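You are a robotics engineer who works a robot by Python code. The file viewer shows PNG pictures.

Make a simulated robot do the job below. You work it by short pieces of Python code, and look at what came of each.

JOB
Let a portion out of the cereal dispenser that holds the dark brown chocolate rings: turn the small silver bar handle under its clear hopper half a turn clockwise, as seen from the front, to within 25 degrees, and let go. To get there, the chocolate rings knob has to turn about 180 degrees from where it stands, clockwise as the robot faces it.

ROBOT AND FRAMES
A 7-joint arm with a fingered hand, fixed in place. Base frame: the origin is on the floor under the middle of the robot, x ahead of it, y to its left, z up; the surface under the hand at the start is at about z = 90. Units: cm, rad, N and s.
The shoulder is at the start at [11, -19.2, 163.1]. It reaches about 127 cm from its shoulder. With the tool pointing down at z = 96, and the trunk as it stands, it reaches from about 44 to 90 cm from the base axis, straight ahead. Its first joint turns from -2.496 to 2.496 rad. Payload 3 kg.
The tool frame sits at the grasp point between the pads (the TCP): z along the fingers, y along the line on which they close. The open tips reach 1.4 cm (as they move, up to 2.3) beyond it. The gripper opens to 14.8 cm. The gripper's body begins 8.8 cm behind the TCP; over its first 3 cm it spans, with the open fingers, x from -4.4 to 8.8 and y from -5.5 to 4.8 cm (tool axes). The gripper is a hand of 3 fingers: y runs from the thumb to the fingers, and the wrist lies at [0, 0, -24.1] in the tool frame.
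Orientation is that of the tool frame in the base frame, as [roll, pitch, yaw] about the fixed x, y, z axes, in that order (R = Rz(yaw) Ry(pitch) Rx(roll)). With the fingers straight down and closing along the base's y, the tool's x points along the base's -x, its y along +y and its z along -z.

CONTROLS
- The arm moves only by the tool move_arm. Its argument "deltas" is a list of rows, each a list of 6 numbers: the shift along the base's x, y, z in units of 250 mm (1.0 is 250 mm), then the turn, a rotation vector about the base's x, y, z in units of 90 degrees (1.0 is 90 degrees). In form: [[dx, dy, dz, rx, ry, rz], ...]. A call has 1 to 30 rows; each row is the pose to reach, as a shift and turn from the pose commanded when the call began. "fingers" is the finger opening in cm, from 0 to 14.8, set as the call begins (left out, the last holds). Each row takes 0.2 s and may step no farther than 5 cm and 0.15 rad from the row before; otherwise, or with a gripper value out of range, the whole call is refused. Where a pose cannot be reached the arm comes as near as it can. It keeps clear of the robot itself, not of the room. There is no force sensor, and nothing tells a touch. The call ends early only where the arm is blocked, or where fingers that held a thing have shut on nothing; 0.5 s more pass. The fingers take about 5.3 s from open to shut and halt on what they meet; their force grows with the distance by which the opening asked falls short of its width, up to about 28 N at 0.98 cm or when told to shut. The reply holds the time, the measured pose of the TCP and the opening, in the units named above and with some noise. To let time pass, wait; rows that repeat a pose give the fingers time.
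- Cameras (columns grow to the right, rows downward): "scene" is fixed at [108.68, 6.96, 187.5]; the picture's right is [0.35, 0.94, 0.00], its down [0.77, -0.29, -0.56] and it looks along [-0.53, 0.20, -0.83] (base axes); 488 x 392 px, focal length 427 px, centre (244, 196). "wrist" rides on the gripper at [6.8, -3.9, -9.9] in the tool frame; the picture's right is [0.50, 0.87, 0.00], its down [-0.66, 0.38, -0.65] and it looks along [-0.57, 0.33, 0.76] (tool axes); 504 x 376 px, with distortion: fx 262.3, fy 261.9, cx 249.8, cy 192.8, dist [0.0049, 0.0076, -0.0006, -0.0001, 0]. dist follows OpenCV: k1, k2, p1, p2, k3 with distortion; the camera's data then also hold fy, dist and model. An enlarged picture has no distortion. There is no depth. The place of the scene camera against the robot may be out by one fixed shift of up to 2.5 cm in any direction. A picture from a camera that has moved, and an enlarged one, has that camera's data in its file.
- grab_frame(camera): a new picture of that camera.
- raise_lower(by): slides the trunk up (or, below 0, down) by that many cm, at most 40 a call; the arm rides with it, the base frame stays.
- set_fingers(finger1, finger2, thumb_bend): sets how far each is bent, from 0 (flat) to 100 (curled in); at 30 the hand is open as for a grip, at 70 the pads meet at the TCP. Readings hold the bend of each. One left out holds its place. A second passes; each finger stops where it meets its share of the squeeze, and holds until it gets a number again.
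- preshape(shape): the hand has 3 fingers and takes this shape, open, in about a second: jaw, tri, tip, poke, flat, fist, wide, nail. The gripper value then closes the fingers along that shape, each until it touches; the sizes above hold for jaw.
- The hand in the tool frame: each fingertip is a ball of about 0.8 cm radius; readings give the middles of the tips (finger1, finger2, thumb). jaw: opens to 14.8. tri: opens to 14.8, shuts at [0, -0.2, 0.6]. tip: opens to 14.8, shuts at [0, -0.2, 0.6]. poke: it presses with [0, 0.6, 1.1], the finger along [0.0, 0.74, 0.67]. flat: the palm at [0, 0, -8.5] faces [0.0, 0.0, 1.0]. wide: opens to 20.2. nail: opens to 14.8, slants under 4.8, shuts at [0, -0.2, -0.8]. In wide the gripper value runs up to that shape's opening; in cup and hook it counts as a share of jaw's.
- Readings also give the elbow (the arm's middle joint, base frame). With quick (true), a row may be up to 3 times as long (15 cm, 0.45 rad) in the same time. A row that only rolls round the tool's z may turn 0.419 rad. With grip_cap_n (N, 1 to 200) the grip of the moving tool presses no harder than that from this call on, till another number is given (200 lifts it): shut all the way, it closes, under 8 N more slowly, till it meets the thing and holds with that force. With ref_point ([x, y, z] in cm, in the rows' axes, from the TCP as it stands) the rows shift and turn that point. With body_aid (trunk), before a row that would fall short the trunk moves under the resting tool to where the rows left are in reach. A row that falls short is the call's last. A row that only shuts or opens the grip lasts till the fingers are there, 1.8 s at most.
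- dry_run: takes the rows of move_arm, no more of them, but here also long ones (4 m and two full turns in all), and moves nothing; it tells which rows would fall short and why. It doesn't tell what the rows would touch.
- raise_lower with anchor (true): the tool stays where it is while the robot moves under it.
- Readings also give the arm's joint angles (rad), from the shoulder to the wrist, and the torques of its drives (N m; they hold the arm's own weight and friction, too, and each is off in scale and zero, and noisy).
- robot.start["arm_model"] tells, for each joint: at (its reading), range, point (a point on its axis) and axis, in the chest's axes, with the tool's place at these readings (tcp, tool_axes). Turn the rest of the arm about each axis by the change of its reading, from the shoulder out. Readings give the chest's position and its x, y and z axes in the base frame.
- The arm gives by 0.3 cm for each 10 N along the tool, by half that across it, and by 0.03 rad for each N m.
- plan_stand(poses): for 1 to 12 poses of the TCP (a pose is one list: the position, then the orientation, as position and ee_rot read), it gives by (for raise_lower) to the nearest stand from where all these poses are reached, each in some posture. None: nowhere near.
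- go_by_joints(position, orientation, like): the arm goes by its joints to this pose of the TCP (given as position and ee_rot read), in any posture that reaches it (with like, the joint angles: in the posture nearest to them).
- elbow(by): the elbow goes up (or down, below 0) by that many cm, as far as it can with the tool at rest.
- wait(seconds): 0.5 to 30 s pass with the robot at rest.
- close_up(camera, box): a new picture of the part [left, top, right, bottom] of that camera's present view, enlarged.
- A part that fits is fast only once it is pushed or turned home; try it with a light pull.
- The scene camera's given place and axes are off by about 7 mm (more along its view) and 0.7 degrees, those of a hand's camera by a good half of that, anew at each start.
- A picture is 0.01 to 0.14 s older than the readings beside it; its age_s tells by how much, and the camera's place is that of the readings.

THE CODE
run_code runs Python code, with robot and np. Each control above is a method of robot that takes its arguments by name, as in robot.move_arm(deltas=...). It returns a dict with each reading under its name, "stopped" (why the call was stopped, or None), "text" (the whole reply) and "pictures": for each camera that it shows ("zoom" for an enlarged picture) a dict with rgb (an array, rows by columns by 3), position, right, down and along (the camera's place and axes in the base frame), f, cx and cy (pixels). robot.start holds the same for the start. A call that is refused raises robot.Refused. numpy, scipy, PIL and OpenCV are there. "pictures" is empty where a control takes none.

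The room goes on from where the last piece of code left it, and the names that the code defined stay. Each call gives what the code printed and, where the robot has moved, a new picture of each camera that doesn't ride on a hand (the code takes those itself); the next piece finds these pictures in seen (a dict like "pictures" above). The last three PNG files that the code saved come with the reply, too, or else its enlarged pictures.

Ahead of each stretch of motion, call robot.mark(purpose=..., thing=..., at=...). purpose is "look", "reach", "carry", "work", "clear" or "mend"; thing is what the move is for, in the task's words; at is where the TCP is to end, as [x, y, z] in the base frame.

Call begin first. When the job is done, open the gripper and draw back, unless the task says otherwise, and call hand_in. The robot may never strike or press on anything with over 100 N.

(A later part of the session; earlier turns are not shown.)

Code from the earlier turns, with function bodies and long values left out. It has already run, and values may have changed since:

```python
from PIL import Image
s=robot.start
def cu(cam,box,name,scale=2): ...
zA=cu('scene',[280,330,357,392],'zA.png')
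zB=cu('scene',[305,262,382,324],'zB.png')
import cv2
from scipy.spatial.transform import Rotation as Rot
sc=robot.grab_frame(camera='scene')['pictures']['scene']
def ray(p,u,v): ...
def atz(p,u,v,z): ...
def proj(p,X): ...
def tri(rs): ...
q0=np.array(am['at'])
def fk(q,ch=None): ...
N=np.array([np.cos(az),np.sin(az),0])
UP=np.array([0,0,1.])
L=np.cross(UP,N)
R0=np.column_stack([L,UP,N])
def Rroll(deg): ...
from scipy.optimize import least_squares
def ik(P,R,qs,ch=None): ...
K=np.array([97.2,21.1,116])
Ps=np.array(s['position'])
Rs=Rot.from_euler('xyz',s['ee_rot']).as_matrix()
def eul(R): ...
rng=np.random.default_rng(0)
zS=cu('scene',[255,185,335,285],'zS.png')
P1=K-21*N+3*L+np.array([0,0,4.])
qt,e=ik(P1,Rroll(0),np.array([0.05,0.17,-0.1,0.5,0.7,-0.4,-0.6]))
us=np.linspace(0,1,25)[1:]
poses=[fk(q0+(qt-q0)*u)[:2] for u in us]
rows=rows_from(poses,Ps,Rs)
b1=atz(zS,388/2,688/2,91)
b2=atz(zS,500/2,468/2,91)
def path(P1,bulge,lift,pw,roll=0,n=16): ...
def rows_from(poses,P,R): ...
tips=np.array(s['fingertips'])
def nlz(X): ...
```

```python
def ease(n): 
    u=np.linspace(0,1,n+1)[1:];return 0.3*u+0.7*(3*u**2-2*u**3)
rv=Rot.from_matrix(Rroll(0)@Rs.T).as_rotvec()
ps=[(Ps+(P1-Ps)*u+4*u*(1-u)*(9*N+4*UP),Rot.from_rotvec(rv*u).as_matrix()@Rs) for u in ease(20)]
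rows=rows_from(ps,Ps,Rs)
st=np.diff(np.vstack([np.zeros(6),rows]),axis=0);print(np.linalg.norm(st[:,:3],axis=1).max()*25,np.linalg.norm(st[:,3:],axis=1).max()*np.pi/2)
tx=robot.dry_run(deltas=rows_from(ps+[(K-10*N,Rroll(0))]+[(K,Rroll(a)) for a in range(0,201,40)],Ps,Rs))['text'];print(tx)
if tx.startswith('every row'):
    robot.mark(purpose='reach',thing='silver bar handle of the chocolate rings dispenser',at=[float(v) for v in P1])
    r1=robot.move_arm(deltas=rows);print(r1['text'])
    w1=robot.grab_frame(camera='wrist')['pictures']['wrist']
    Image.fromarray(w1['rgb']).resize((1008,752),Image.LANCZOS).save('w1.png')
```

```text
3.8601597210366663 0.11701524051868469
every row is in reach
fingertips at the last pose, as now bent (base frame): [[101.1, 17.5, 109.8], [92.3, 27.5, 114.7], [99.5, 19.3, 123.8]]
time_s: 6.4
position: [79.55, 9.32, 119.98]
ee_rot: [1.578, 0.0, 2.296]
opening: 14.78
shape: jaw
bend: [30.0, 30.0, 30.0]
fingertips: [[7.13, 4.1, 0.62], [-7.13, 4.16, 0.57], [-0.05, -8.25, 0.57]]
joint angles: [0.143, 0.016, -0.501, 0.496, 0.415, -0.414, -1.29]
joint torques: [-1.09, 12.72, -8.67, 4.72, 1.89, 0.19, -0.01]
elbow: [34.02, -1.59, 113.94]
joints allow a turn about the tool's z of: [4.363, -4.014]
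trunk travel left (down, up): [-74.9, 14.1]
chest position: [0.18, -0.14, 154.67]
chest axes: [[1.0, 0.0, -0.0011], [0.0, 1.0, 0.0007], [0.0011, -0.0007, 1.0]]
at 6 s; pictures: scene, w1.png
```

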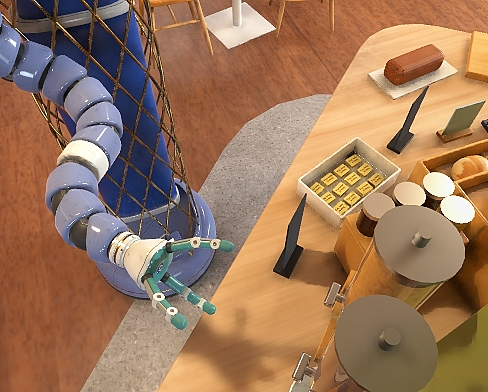

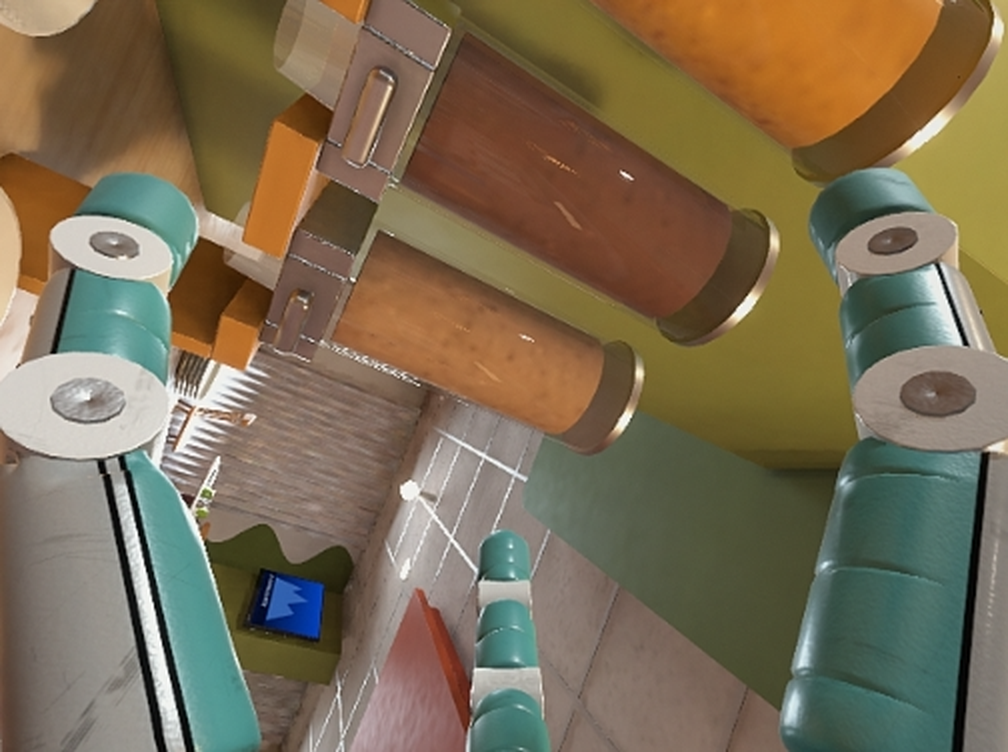

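```python
zw1=cu('wrist',[130,15,244,100],'zw1.png')
zH=cu('scene',[150,225,260,335],'zH.png')
X,e=tri([ray(zA,273/2,475/2),ray(w1,369/2,117/2)]);print(X,nlz(X),e)
def pose(r): return np.array(r['position']),Rot.from_euler('xyz',r['ee_rot']).as_matrix()
P,R=pose(r1)
for t_ in r1['fingertips']: print(proj(zH,P+R@np.array(t_))*2,proj(w1,P+R@np.array(t_))*2)
def virt(p,Nplane,Lr,Zr,name,ppc=30):
    Ls=np.arange(Lr[1],Lr[0],-1/ppc);Zs=np.arange(Zr[1],Zr[0],-1/ppc)
    G=Nplane*N+Ls[None,:,None]*L+Zs[:,None,None]*UP-p['position']
    z=G@p['along'];u=p['cx']+p['f']*(G@p['right'])/z;v=p['cy']+p.get('fy',p['f'])*(G@p['down'])/z
    im=cv2.remap(p['rgb'],u.astype('f4'),v.astype('f4'),cv2.INTER_CUBIC)
    Image.fromarray(im).save(name);return im
_=virt(w1,86.7,(-72,-32),(88,148),'v1.png',15)
```

```text
zw1.png (376, 504, 3) {'f': 1163.1, 'cx': 529.6, 'cy': 786.2}
zH.png (392, 488, 3) {'f': 1520.2, 'cx': 383.0, 'cy': -103.3}
[ 97.02  21.06 113.75] [ 86.54 -48.67 113.75] [0.5066973106696423, 0.5066973106696521]
[587.53 116.96] [864.93 178.73]
[252.6  642.09] [502.27 537.46]
[468.1 561.9] [136.83 181.86]
at 6 s; pictures: zw1.png, zH.png, v1.png
```

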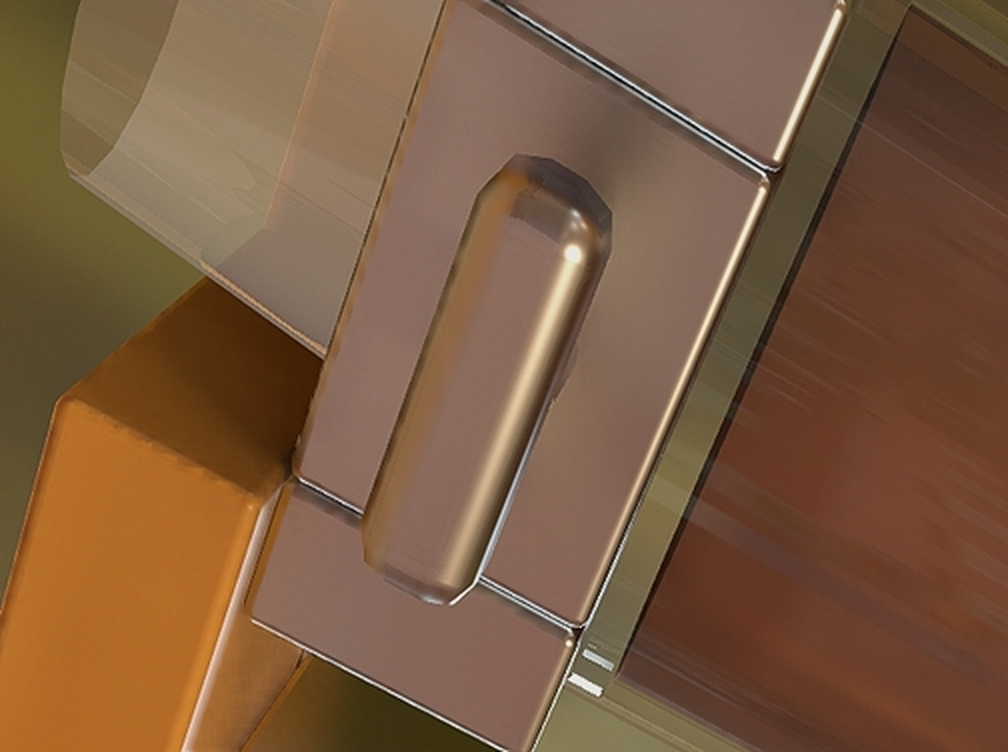

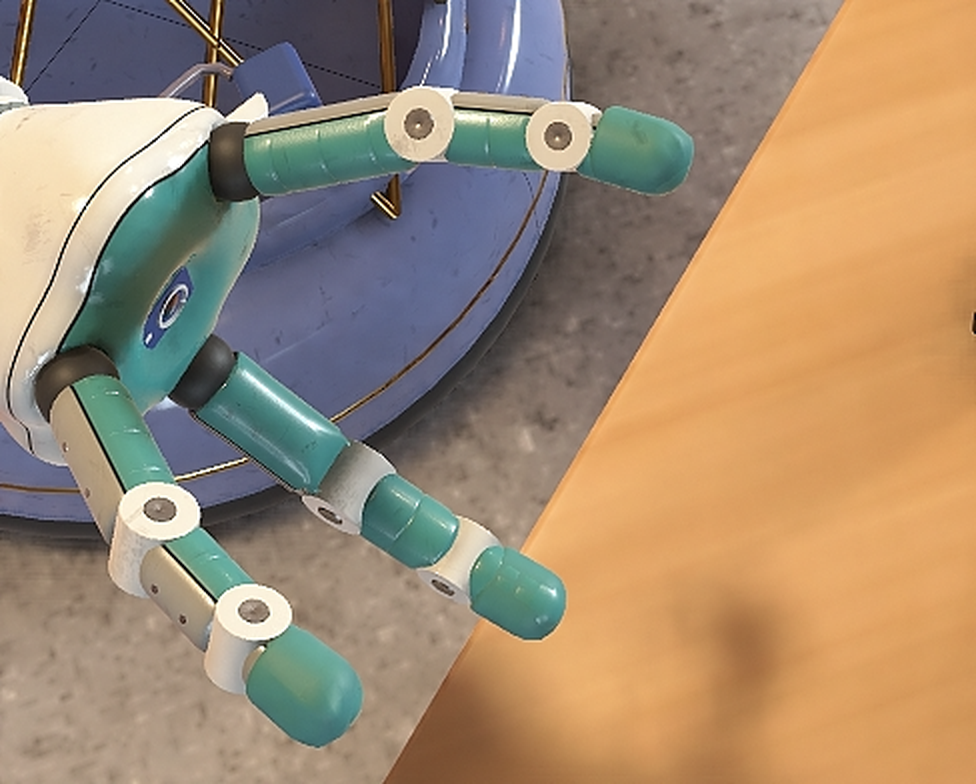

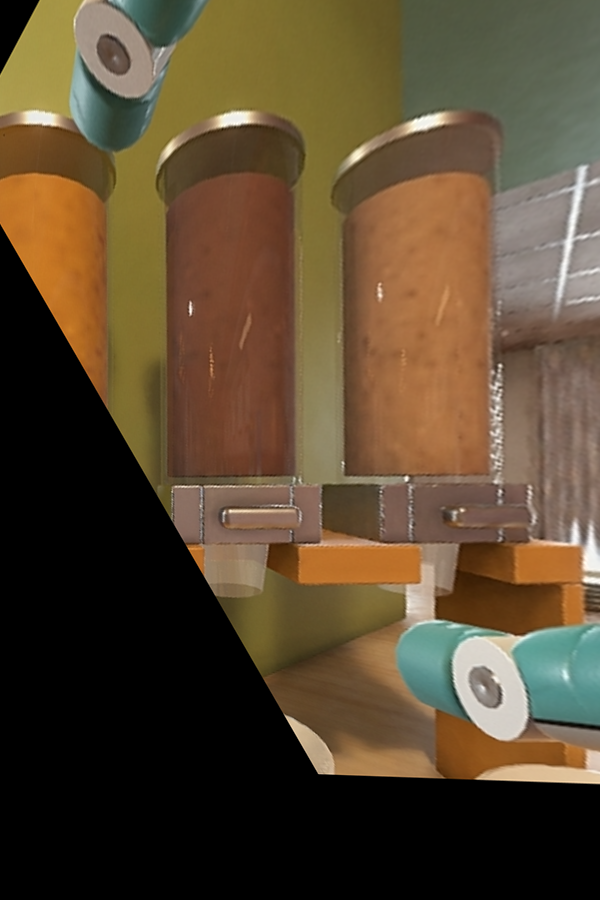

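```python
obs=[(zH,P+R@tips[0],(659/2,154/2),1.5),(zH,P+R@tips[1],(321/2,702/2),1.5),(zH,P+R@tips[2],(534/2,606/2),1.5),
     (sc,Ps+Rs@tips[2],(635/2,113/2),1),(sc,Ps+Rs@tips[1],(781/2,130/2),1),(sc,Ps+Rs@tips[0],(710/2,48/2),1)]
def adj(p,x):
    q=dict(p);Rm=Rot.from_rotvec(x[3:]).as_matrix()
    q['position']=np.array(p['position'])+x[:3]
    for k in('right','down','along'):q[k]=Rm@p[k]
    return q
def f(x): return np.r_[np.concatenate([(proj(adj(p,x),X)-uv)/sg for p,X,uv,sg in obs]),x[:3]/1.5,x[3:]/0.008]
o=least_squares(f,np.zeros(6));xs=o.x;print(xs[:3],np.degrees(xs[3:]),o.fun)
zAc=adj(zA,xs);zBc=adj(zB,xs)
X,e=tri([ray(zAc,274/2,475/2),ray(zw1,478/2,390/2)]);print(X,nlz(X),e)
a=atz(zAc,274/2,475/2,X[2]);b=atz(zBc,348/2,418/2,X[2]);print(nlz(a),nlz(b))
def top(p,z,Nr,Lr,ppc=60):
    Ns=np.arange(Nr[1],Nr[0],-1/ppc);Ls=np.arange(Lr[1],Lr[0],-1/ppc)
    G=Ns[:,None,None]*N+Ls[None,:,None]*L+z*UP-p['position']
    zz=G@p['along'];u=p['cx']+p['f']*(G@p['right'])/zz;v=p['cy']+p['f']*(G@p['down'])/zz
    return cv2.remap(p['rgb'],u.astype('f4'),v.astype('f4'),cv2.INTER_CUBIC)
def grid(im,ppc,h0,v0,name):
    im=im.copy()
    for i in range(0,im.shape[1],ppc):
        for j in range(0,im.shape[0],ppc): cv2.circle(im,(i,j),1,(0,255,255),-1)
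        cv2.putText(im,str(h0-i//ppc),(i-10,12),0,0.4,(255,255,255))
    for j in range(0,im.shape[0],ppc): cv2.putText(im,str(v0-j//ppc),(0,j+4),0,0.4,(255,255,255))
    Image.fromarray(im).save(name)
grid(top(zAc,X[2],(81,92),(-54,-43)),60,-43,92,'t1.png')
grid(virt(zw1,nlz(X)[0]-0.4,(-54,-43),(109,118),'v1.png',60),60,-43,118,'v1.png')
```

```text
[-1.75 -0.87 -0.73] [-0.09  0.15  0.27] [ 0.12  1.45  0.53 -1.41 -0.8   0.59 -0.04  0.15  0.1  -1.04 -0.14 -0.35
 -1.16 -0.58 -0.49 -0.2   0.33  0.6 ]
[ 95.1   19.99 113.87] [ 84.39 -48.19 113.87] [0.3698319339532954, 0.36983193395329755]
[ 84.51 -47.83 113.87] [ 84.44 -33.93 113.87]
at 6 s; pictures: t1.png, v1.png
```

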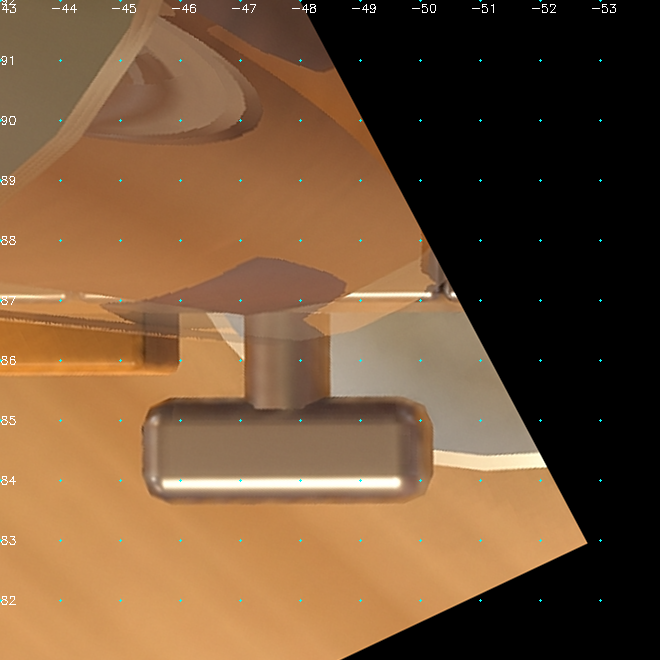

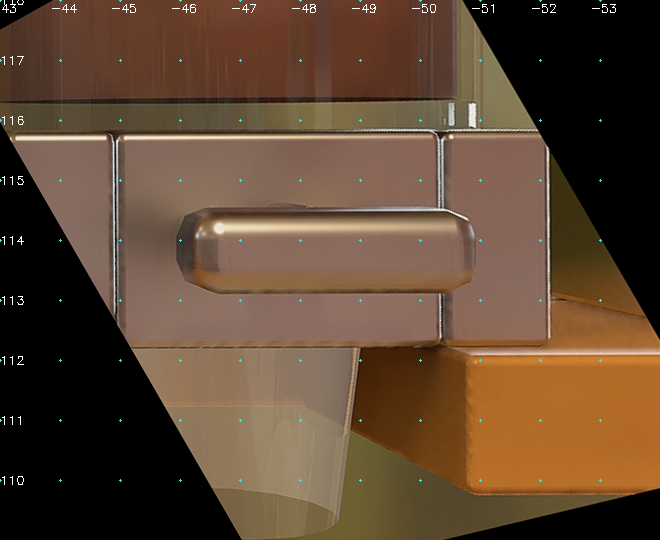

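```python
def W(n_,l_,z_): return n_*N+l_*L+z_*UP
Pc=P1.copy();Rc=Rroll(0)
P2=W(78.0,-48.2,114.4)
ps=[(Pc+(P2-Pc)*u,Rc) for u in ease(14)]
robot.mark(purpose='reach',thing='silver bar handle of the chocolate rings dispenser',at=[float(v) for v in P2])
r2=robot.move_arm(deltas=rows_from(ps,Pc,Rc),fingers=5.6);print(r2['text']);Pc=P2.copy()
g=robot.grab_frame(camera='wrist');w2=g['pictures']['wrist'];print(g['text'])
Image.fromarray(w2['rgb']).resize((1008,752),Image.LANCZOS).save('w2.png')
c=proj(w2,W(84.2,-48.2,113.9));print(c)
zw2=cu('wrist',[int(c[0]-80),int(c[1]-60),int(c[0]+80),int(c[1]+60)],'zw2.png')
zH2=cu('scene',[235,312,335,392],'zH2.png')
```

```text
time_s: 9.7
position: [90.32, 15.67, 114.43]
ee_rot: [1.575, -0.003, 2.297]
opening: 5.54
shape: jaw
bend: [55.0, 55.0, 55.0]
fingertips: [[3.09, 1.73, 0.57], [-3.08, 1.81, 0.61], [0.06, -3.59, 0.6]]
joint angles: [0.311, 0.108, -0.431, 0.311, 0.658, -0.264, -1.426]
joint torques: [-0.35, 14.67, -11.77, 6.03, 1.21, 0.27, 0.05]
elbow: [42.79, -4.69, 112.22]
joints allow a turn about the tool's z of: [4.712, -1.92]
trunk travel left (down, up): [-74.9, 14.1]
chest position: [0.33, -0.19, 154.75]
chest axes: [[1.0, 0.0, -0.0015], [0.0, 1.0, 0.0007], [0.0015, -0.0007, 1.0]]
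taken
[245.28 119.34]
zw2.png (376, 504, 3) {'f': 823.8, 'cx': 267.0, 'cy': 419.5}
zH2.png (392, 488, 3) {'f': 2081.8, 'cx': 43.9, 'cy': -564.5}
at 10 s; pictures: scene, w2.png, zw2.png, zH2.png
```

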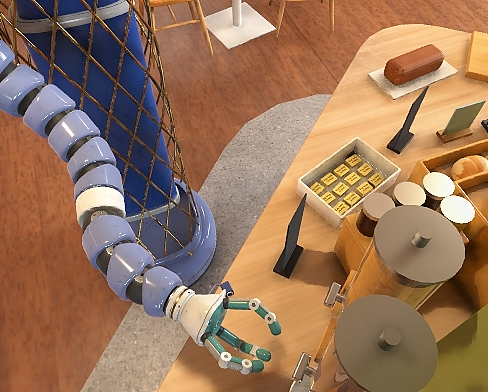

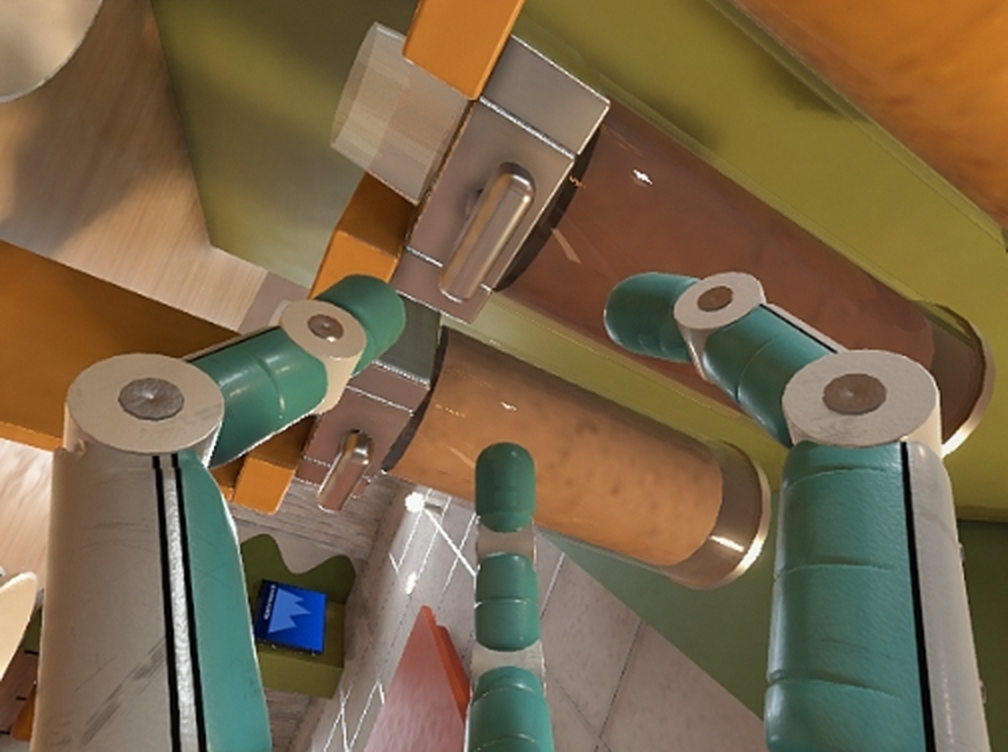

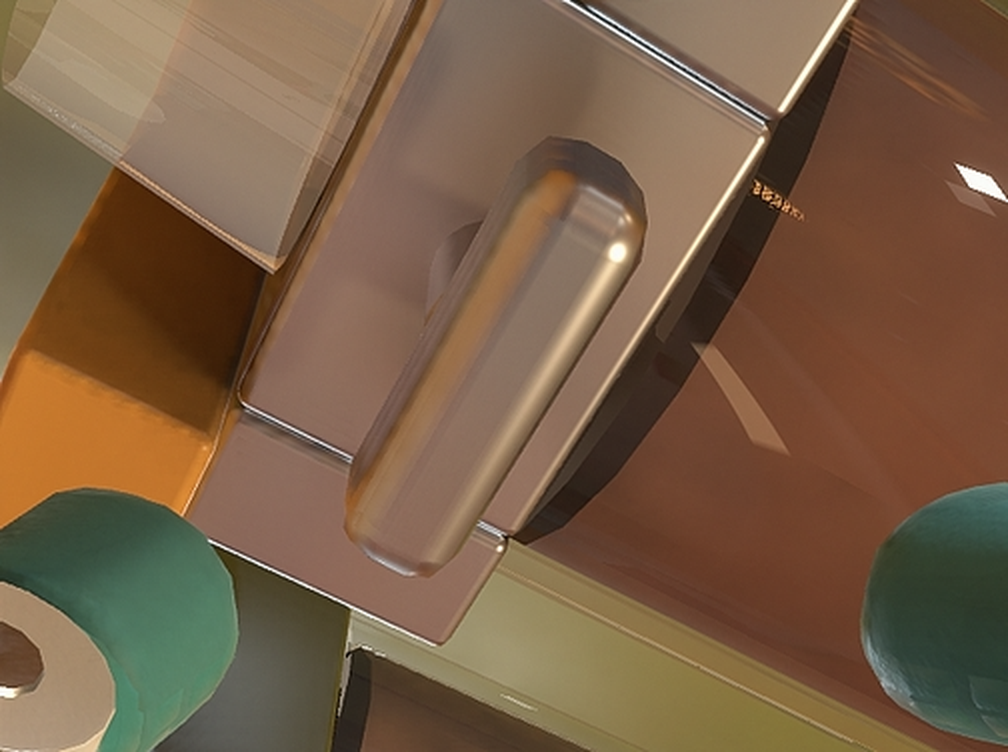

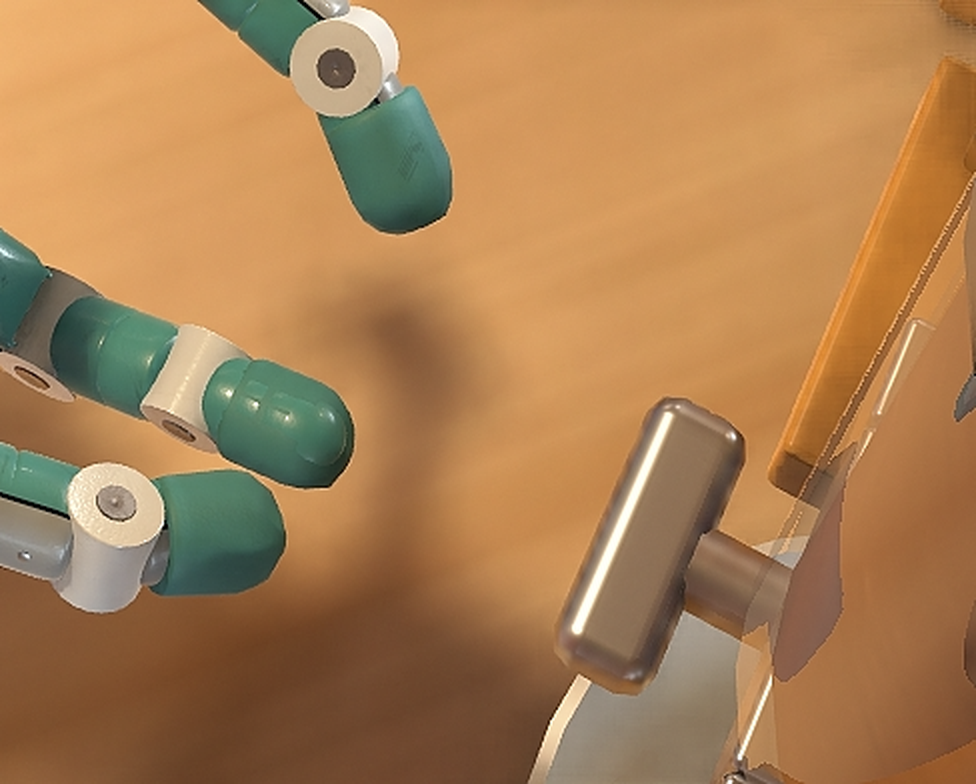

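```python
Pm1,Rm1=pose(r1);Pm2,Rm2=pose(r2);t2=np.array(r2['fingertips'])
for t_ in t2: print(proj(adj(zH2,xs),Pm2+Rm2@t_)*2,proj(w2,Pm2+Rm2@t_)*2)
obs2=obs+[(zH2,Pm2+Rm2@t2[0],(402/2,184/2),2),(zH2,Pm2+Rm2@t2[1],(236/2,534/2),2),(zH2,Pm2+Rm2@t2[2],(306/2,436/2),2)]
wobs=[(w2,Rm2,Pm2+Rm2@t2[0],(638/2,312/2),1.5),(w2,Rm2,Pm2+Rm2@t2[2],(372/2,312/2),1.5),(w2,Rm2,Pm2+Rm2@t2[1],(505/2,468/2),1.5),
      (w1,Rm1,Pm1+Rm1@tips[1],(504/2,552/2),1.5)]
def adjw(p,Rm,x): return adj(p,np.r_[Rm@x[:3],Rm@x[3:]])
prs=[((772,172),(771,122)),((583,627),(509,538)),((296,478),(240,405))]
def f(x):
    a,b,Kx=x[:6],x[6:12],x[12:15];out=[]
    out+=[(proj(adj(p,a),X)-uv)/sg for p,X,uv,sg in obs2]
    out+=[(proj(adjw(p,Rm,b),X)-uv)/sg for p,Rm,X,uv,sg in wobs]
    out+=[(proj(adj(zA,a),Kx)-(137,237.5))/2,(proj(adjw(zw1,Rm1,b),Kx)-(241,195))/3,(proj(adjw(zw2,Rm2,b),Kx)-(244,186))/3]
    for i,(u1,u2) in enumerate(prs):
        Y=x[15+3*i:18+3*i]
        out+=[(proj(adjw(zw1,Rm1,b),Y)-np.array(u1)/2)/2,(proj(adjw(zw2,Rm2,b),Y)-np.array(u2)/2)/2]
    return np.r_[np.concatenate(out),a[:3]/1.5,a[3:]/0.008,b[:3]/0.3,b[3:]/0.005]
K0=W(84.4,-48.2,113.9)
o=least_squares(f,np.r_[xs,np.zeros(6),K0,K0,K0,K0]);x=o.x
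print(x[:3],np.degrees(x[3:6]),x[6:9],np.degrees(x[9:12]));print('K',nlz(x[12:15]),[nlz(x[15+3*i:18+3*i]) for i in range(3)]);print(o.fun)
xs=x[:6];xw=x[6:12];Kf=x[12:15]
def barpts(Kc,ang=0,h=(2.4,0.68,0.8),r=0.45):
    d=rng.normal(size=(3000,3));d/=np.linalg.norm(d,axis=1)[:,None]
    return Kc+(np.sign(d)*(np.array(h)-r)+r*d)@Rroll(ang).T
def overlay(p,Kc,name,ang=0,extra=()):
    im=cv2.resize(p['rgb'],None,fx=2,fy=2,interpolation=cv2.INTER_CUBIC)
    uv=np.array([proj(p,X) for X in barpts(Kc,ang)])*2
    cv2.polylines(im,[cv2.convexHull(uv.astype('i4'))],True,(0,255,0),1)
    for X in extra:
        c=proj(p,X)*2;cv2.circle(im,(int(c[0]),int(c[1])),int(1.6*p['f']/((X-p['position'])@p['along'])),(255,255,0),1)
    Image.fromarray(im).save(name)
ex=[Pm2+Rm2@t_ for t_ in t2]
overlay(adj(zH2,xs),Kf,'o1.png',extra=ex);overlay(adjw(zw2,Rm2,xw),Kf,'o2.png',extra=ex);overlay(adjw(zw1,Rm1,xw),Kf,'o3.png')
print('shelf',nlz(tri([ray(adjw(zw1,Rm1,xw),60/2,402/2),ray(adjw(zw2,Rm2,xw),17/2,348/2)])[0]),nlz(tri([ray(adjw(zw1,Rm1,xw),256/2,503/2),ray(adjw(zw2,Rm2,xw),213/2,440/2)])[0]))
```

```text
[401.7  191.91] [640.2  286.69]
[239.3  531.34] [504.87 447.33]
[310.07 436.4 ] [368.75 284.76]
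[-1.79 -0.9  -0.67] [-0.07  0.09  0.26] [ 0.43 -0.26  0.1 ] [0.08 0.57 0.23]
K [ 84.55 -47.76 113.47] [array([ 87.46, -44.79, 115.36]), array([ 87.56, -50.86, 115.41]), array([ 87.63, -50.94, 111.54])]
[-0.05  1.3   0.45 -1.63 -1.04  0.26 -0.13  0.1  -0.02 -1.05 -0.24 -0.41
 -0.39  1.66  0.55 -1.05  0.68 -0.32 -0.31  0.13 -0.1  -0.    0.18 -0.57
 -0.2   0.44 -0.2   0.34  0.14 -0.83  0.22  0.49  0.34 -0.54 -0.32  0.52
 -0.33  0.29  0.33 -0.29  0.22 -0.16 -0.21  0.16 -1.19 -0.6  -0.45 -0.14
  0.19  0.57  1.43 -0.88  0.34  0.26  2.    0.8 ]
shelf [ 86.88 -51.22 108.88] [ 86.67 -51.07 111.34]
at 10 s; pictures: o1.png, o2.png, o3.png
```

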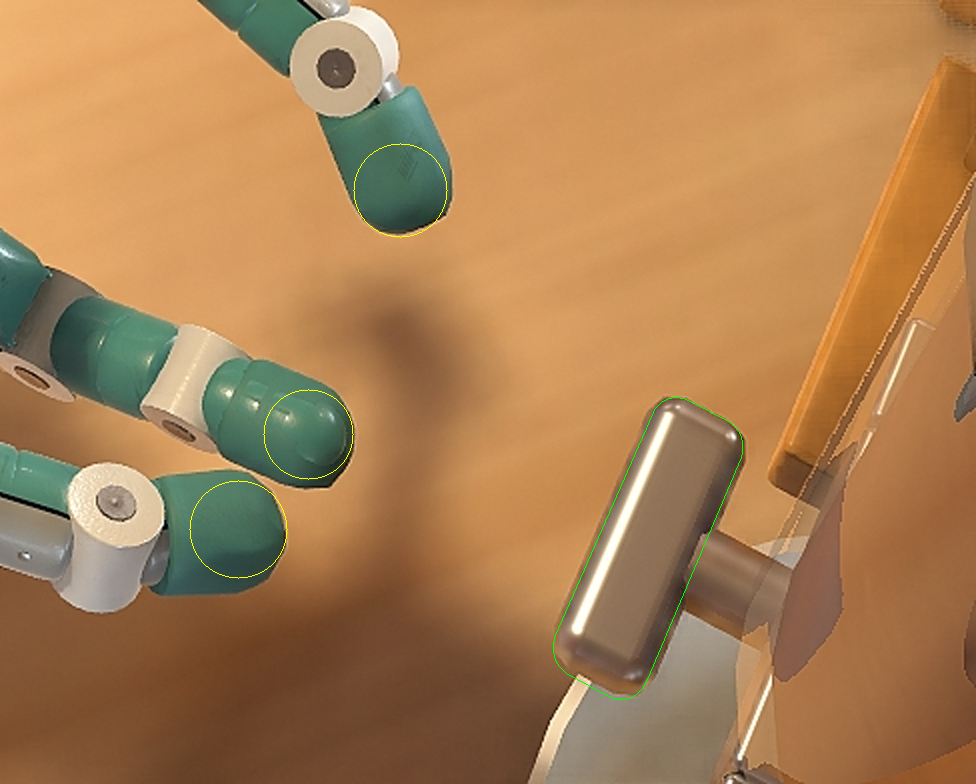

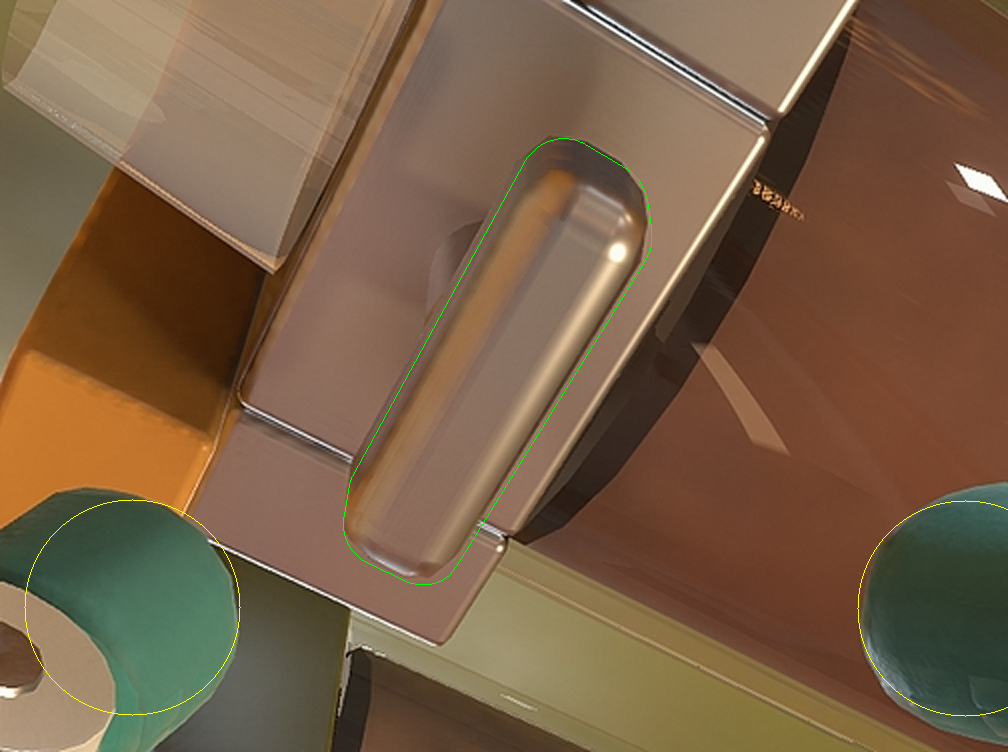

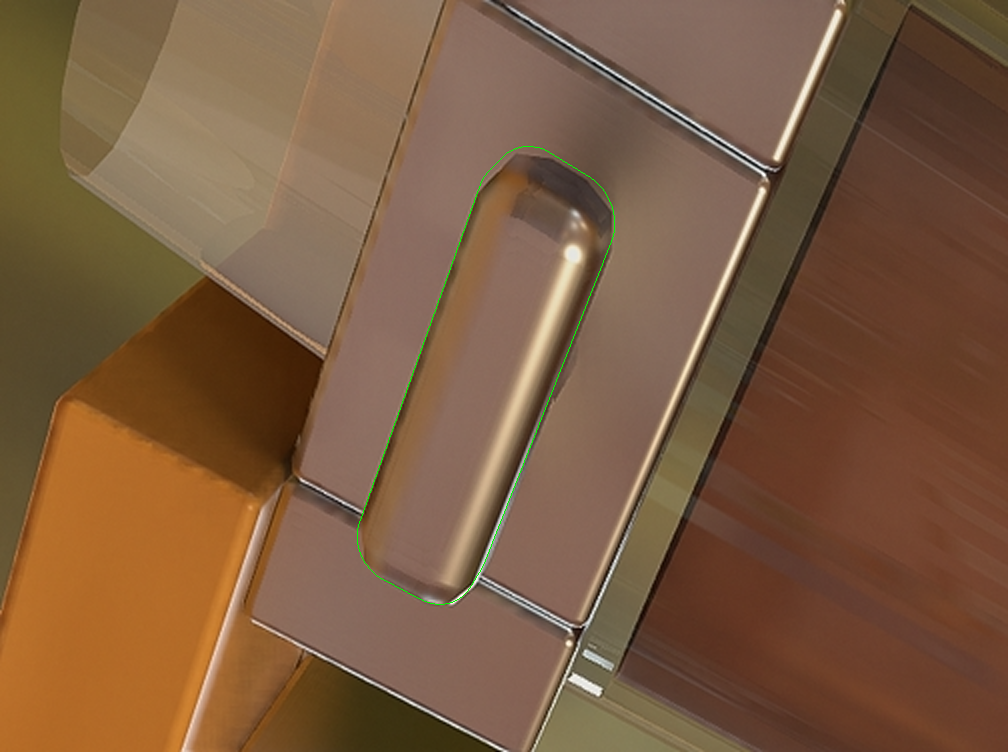

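```python
Kf=W(84.55,-47.77,113.47)
P3=Kf-0.5*N+0.47*UP
print(robot.dry_run(deltas=rows_from([(P3,Rroll(a)) for a in range(0,211,15)],Pc,Rc))['text'])
ps=[(Pc+(P3-Pc)*u,Rc) for u in ease(6)]
robot.mark(purpose='reach',thing='silver bar handle of the chocolate rings dispenser',at=[float(v) for v in P3])
r3=robot.move_arm(deltas=rows_from(ps,Pc,Rc),fingers=4.2);print(r3['text']);Pc=P3.copy()
def look(r,ang,tag):
    Pm,Rm=pose(r);ex=[Pm+Rm@np.array(t_) for t_ in r['fingertips']]
    print('TCP',nlz(Pm),'roll',np.degrees(Rot.from_matrix(R0.T@Rm).as_rotvec()))
    a=robot.close_up(camera='scene',box=[255,322,342,392])['pictures']['zoom']
    b=robot.close_up(camera='wrist',box=[150,100,350,250])['pictures']['zoom']
    overlay(adj(a,xs),Kf,tag+'s.png',ang,ex);overlay(adjw(b,Rm,xw),Kf,tag+'w.png',ang,ex)
    return a,b
l3=look(r3,0,'g3')
```

```text
every row is in reach
fingertips at the last pose, as now bent (base frame): [[96.2, 19.1, 110.9], [92.6, 23.1, 114.0], [96.2, 19.1, 117.2]]
time_s: 11.5
position: [94.78, 19.93, 113.9]
ee_rot: [1.575, -0.003, 2.297]
opening: 4.13
shape: jaw
bend: [59.0, 59.0, 59.0]
fingertips: [[2.51, 1.38, 0.59], [-2.49, 1.4, 0.6], [-0.06, -2.91, 0.61]]
joint angles: [0.311, 0.178, -0.407, 0.218, 0.873, -0.183, -1.546]
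joint torques: [-0.21, 15.32, -11.89, 6.0, 0.83, 0.02, 0.09]
elbow: [47.63, -5.25, 114.03]
joints allow a turn about the tool's z of: [6.109, -1.745]
trunk travel left (down, up): [-74.9, 14.1]
chest position: [0.36, -0.19, 154.75]
chest axes: [[1.0, 0.0, -0.0017], [0.0, 1.0, 0.0007], [0.0017, -0.0007, 1.0]]
TCP [ 84.11 -48.02 113.9 ] roll [0.24 0.01 0.17]
at 11 s; pictures: scene, g3s.png, g3w.png
```

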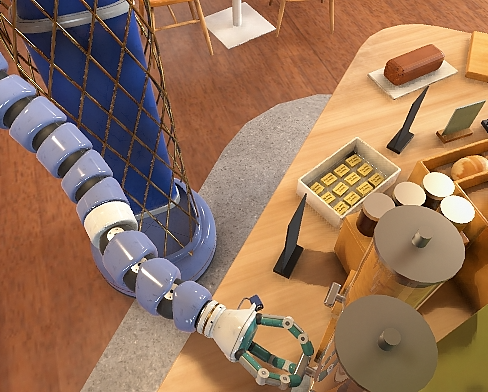

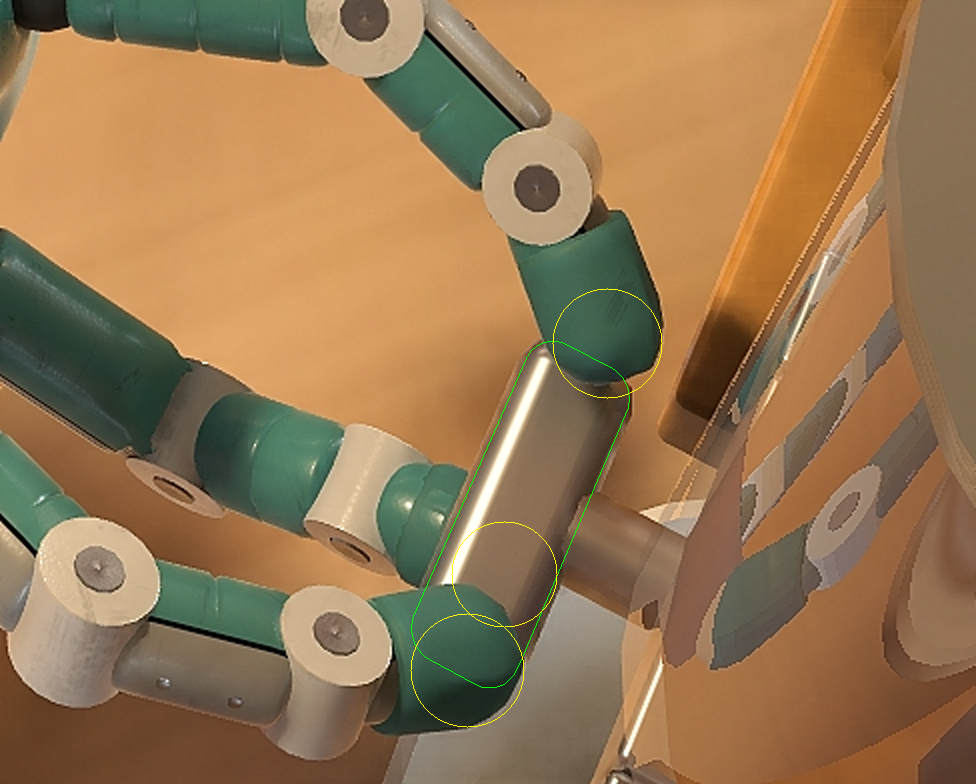

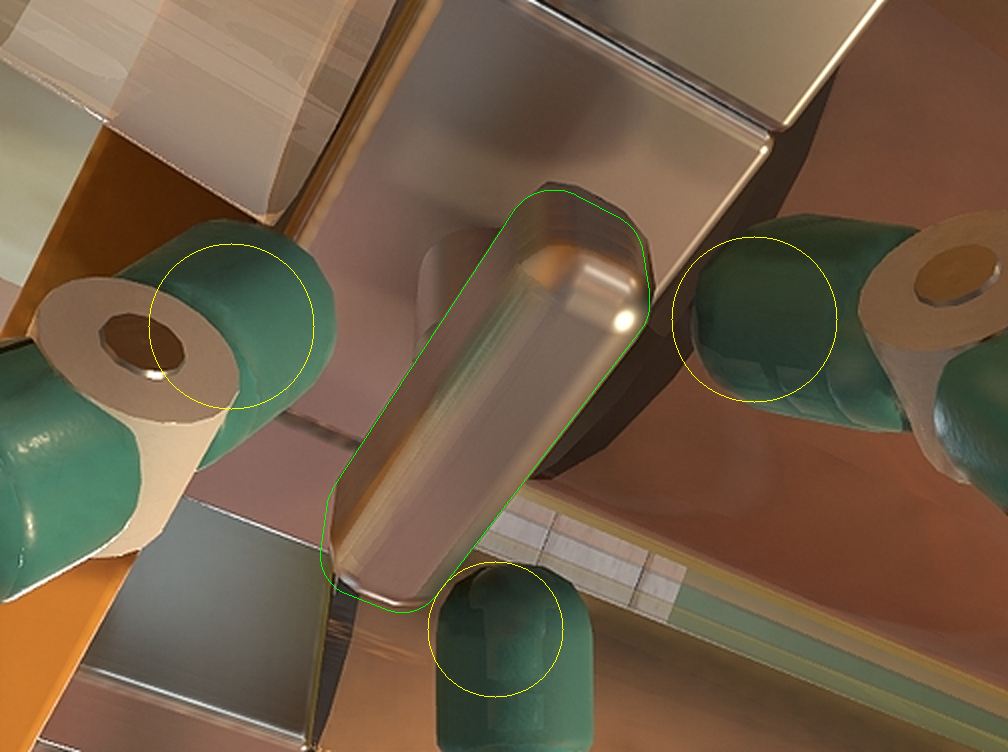

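```python
P4=P3+0.18*L-0.03*UP
robot.mark(purpose='reach',thing='silver bar handle of the chocolate rings dispenser',at=[float(v) for v in P4])
r4=robot.move_arm(deltas=rows_from([(P4,Rc)]*6,Pc,Rc),fingers=0);print(r4['text']);Pc=P4.copy()
l4=look(r4,0,'g4')
```

```text
time_s: 13.3
position: [94.62, 20.15, 114.11]
ee_rot: [1.575, -0.002, 2.296]
opening: 1.6
shape: jaw
bend: [64.0, 67.0, 64.0]
fingertips: [[1.75, 0.91, 0.47], [-0.78, 0.63, 0.74], [0.06, -2.07, 0.61]]
joint angles: [0.311, 0.176, -0.41, 0.22, 0.862, -0.183, -1.543]
joint torques: [-1.73, 12.42, -11.37, 0.83, 0.66, -0.78, 0.04]
elbow: [47.67, -5.16, 114.23]
joints allow a turn about the tool's z of: [6.109, -1.745]
trunk travel left (down, up): [-74.9, 14.1]
chest position: [0.33, -0.21, 154.75]
chest axes: [[1.0, -0.0001, -0.0016], [0.0001, 1.0, 0.0009], [0.0016, -0.0009, 1.0]]
TCP [ 84.13 -47.75 114.11] roll [ 0.24 -0.05  0.11]
at 13 s; pictures: scene, g4s.png, g4w.png
```

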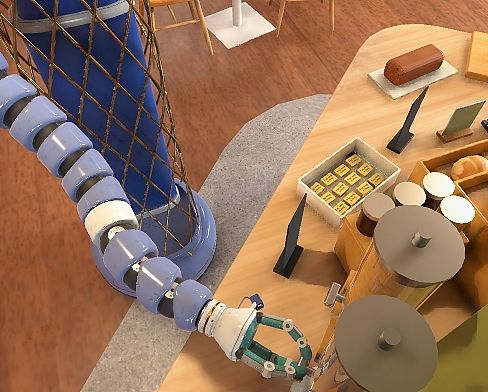

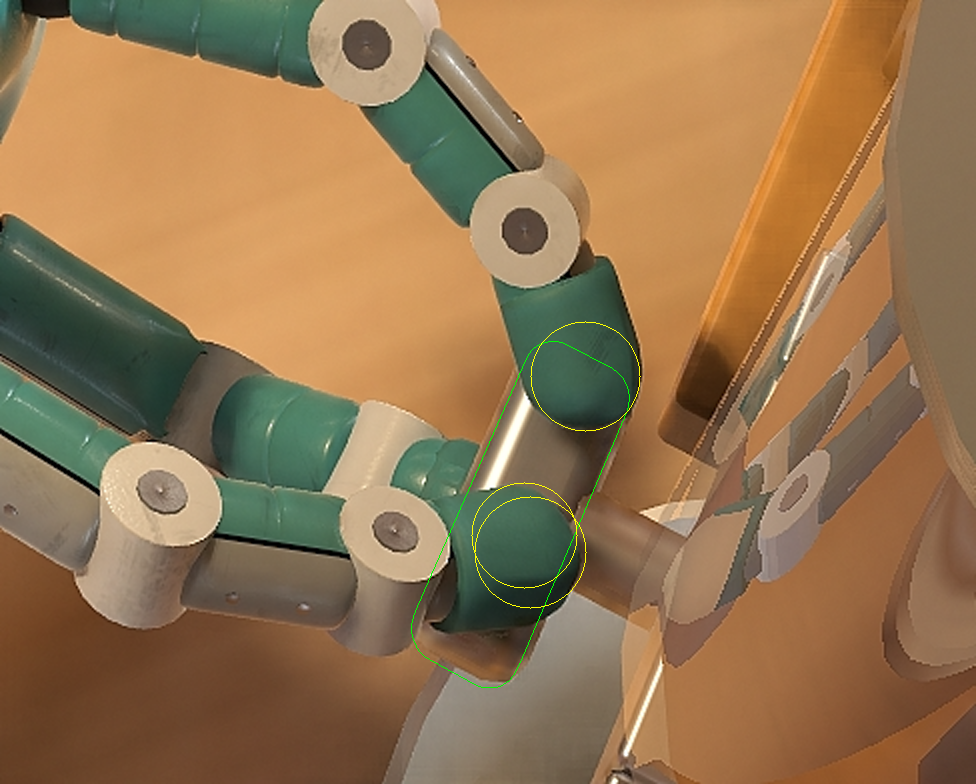

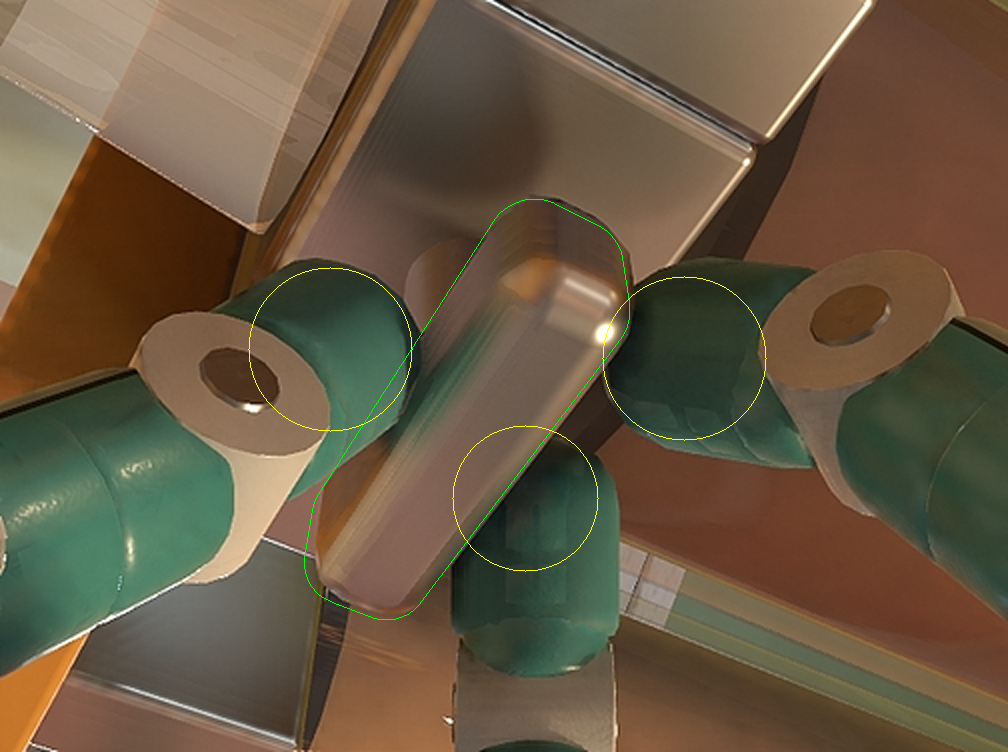

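```python
C=Kf+0.12*L
off0=R0.T@(P4-C);off1=np.array([0,0.6,-0.5])
def turnpose(a):
    u=min(1,a/30);R_=Rroll(a);return C+R_@(off0+(off1-off0)*u),R_
angs=[4,11,19,27,35,43,51,59,66,70]
ps=[turnpose(a) for a in angs]
robot.mark(purpose='work',thing='silver bar handle of the chocolate rings dispenser',at=[float(v) for v in turnpose(180)[0]])
r5=robot.move_arm(deltas=rows_from(ps,Pc,Rc));print(r5['text']);Pc,Rc=ps[-1]
l5=look(r5,70,'g5')
```

```text
time_s: 16.1
position: [94.93, 19.85, 113.79]
ee_rot: [1.58, -1.222, 2.289]
opening: 1.63
shape: jaw
bend: [71.0, 72.0, 64.0]
fingertips: [[0.81, 0.56, 0.21], [-0.12, 0.61, 0.39], [-0.05, -1.66, 0.5]]
joint angles: [0.667, 0.178, -0.553, 0.106, 0.976, -0.148, -0.679]
joint torques: [-0.22, 11.59, -16.69, 6.63, 0.91, -0.89, 0.13]
elbow: [49.05, -8.4, 117.29]
joints allow a turn about the tool's z of: [4.887, -2.967]
trunk travel left (down, up): [-74.9, 14.1]
chest position: [0.41, -0.2, 154.66]
chest axes: [[1.0, 0.0001, -0.0022], [-0.0001, 1.0, 0.0006], [0.0022, -0.0006, 1.0]]
TCP [ 84.17 -48.18 113.79] roll [ 0.19 -0.07 70.02]
at 17 s; pictures: scene, g5s.png, g5w.png
```

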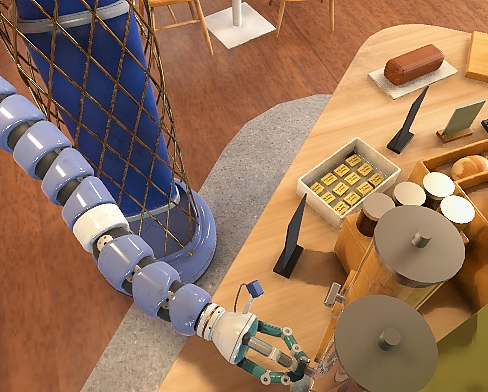

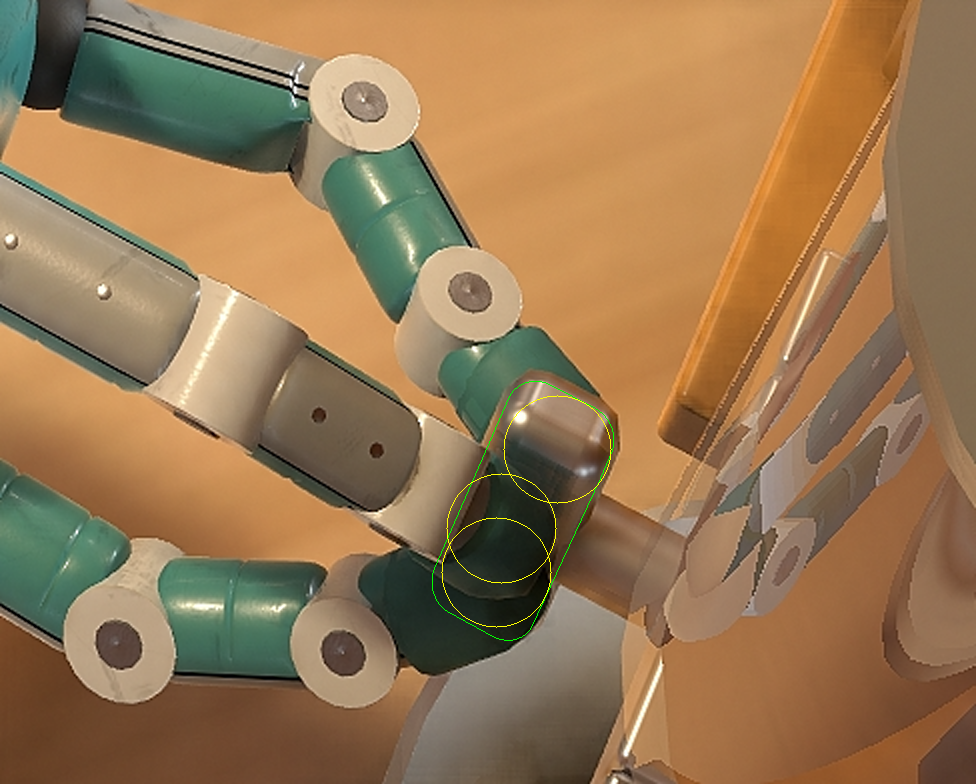

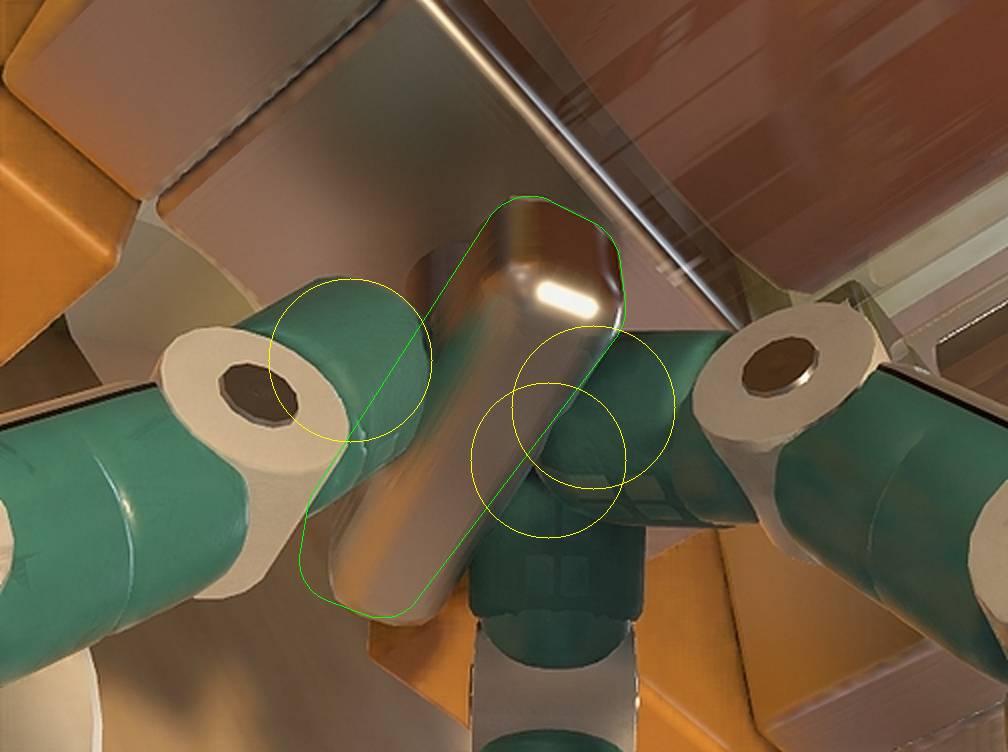

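```python
C2=W(84.55,-47.67,113.55);off2=np.array([0,0.54,-0.3])
def turnpose2(a):
    u=min(1,(a-70)/30);R_=Rroll(a);return C+(C2-C)*u+R_@(off1+(off2-off1)*u),R_
angs=[74,81,89,97,105,113,121,129,137,145,153,161,169,176,182,186]
ps=[turnpose2(a) for a in angs]
rows=rows_from(ps,Pc,Rc)
tx=robot.dry_run(deltas=rows)['text'];print(tx)
if tx.startswith('every row'):
    robot.mark(purpose='work',thing='silver bar handle of the chocolate rings dispenser',at=[float(v) for v in ps[-1][0]])
    r6=robot.move_arm(deltas=rows);print(r6['text']);Pc,Rc=ps[-1]
    l6=look(r6,180,'g6')
```

```text
every row is in reach
fingertips at the last pose, as now bent (base frame): [[95.2, 19.9, 112.4], [94.7, 20.7, 112.5], [95.1, 20.5, 114.8]]
time_s: 20.6
position: [94.69, 20.21, 112.92]
ee_rot: [-1.575, 0.11, -0.844]
opening: 1.71
shape: jaw
bend: [71.0, 71.0, 64.0]
fingertips: [[0.73, 0.72, 0.1], [-0.33, 0.6, 0.5], [-0.03, -1.64, 0.44]]
joint angles: [0.789, 0.265, -0.592, -0.024, 1.932, -0.124, 0.532]
joint torques: [-4.51, 8.26, -22.6, 4.07, -0.03, -5.13, 0.03]
elbow: [52.17, -12.75, 120.98]
joints allow a turn about the tool's z of: [2.793, -4.887]
trunk travel left (down, up): [-74.9, 14.1]
chest position: [0.33, -0.16, 154.71]
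chest axes: [[1.0, -0.0001, -0.0023], [0.0001, 1.0, 0.0013], [0.0023, -0.0013, 1.0]]
TCP [ 84.23 -47.75 112.92] roll [  -0.08    0.37 -173.7 ]
at 21 s; pictures: scene, g6s.png, g6w.png
```

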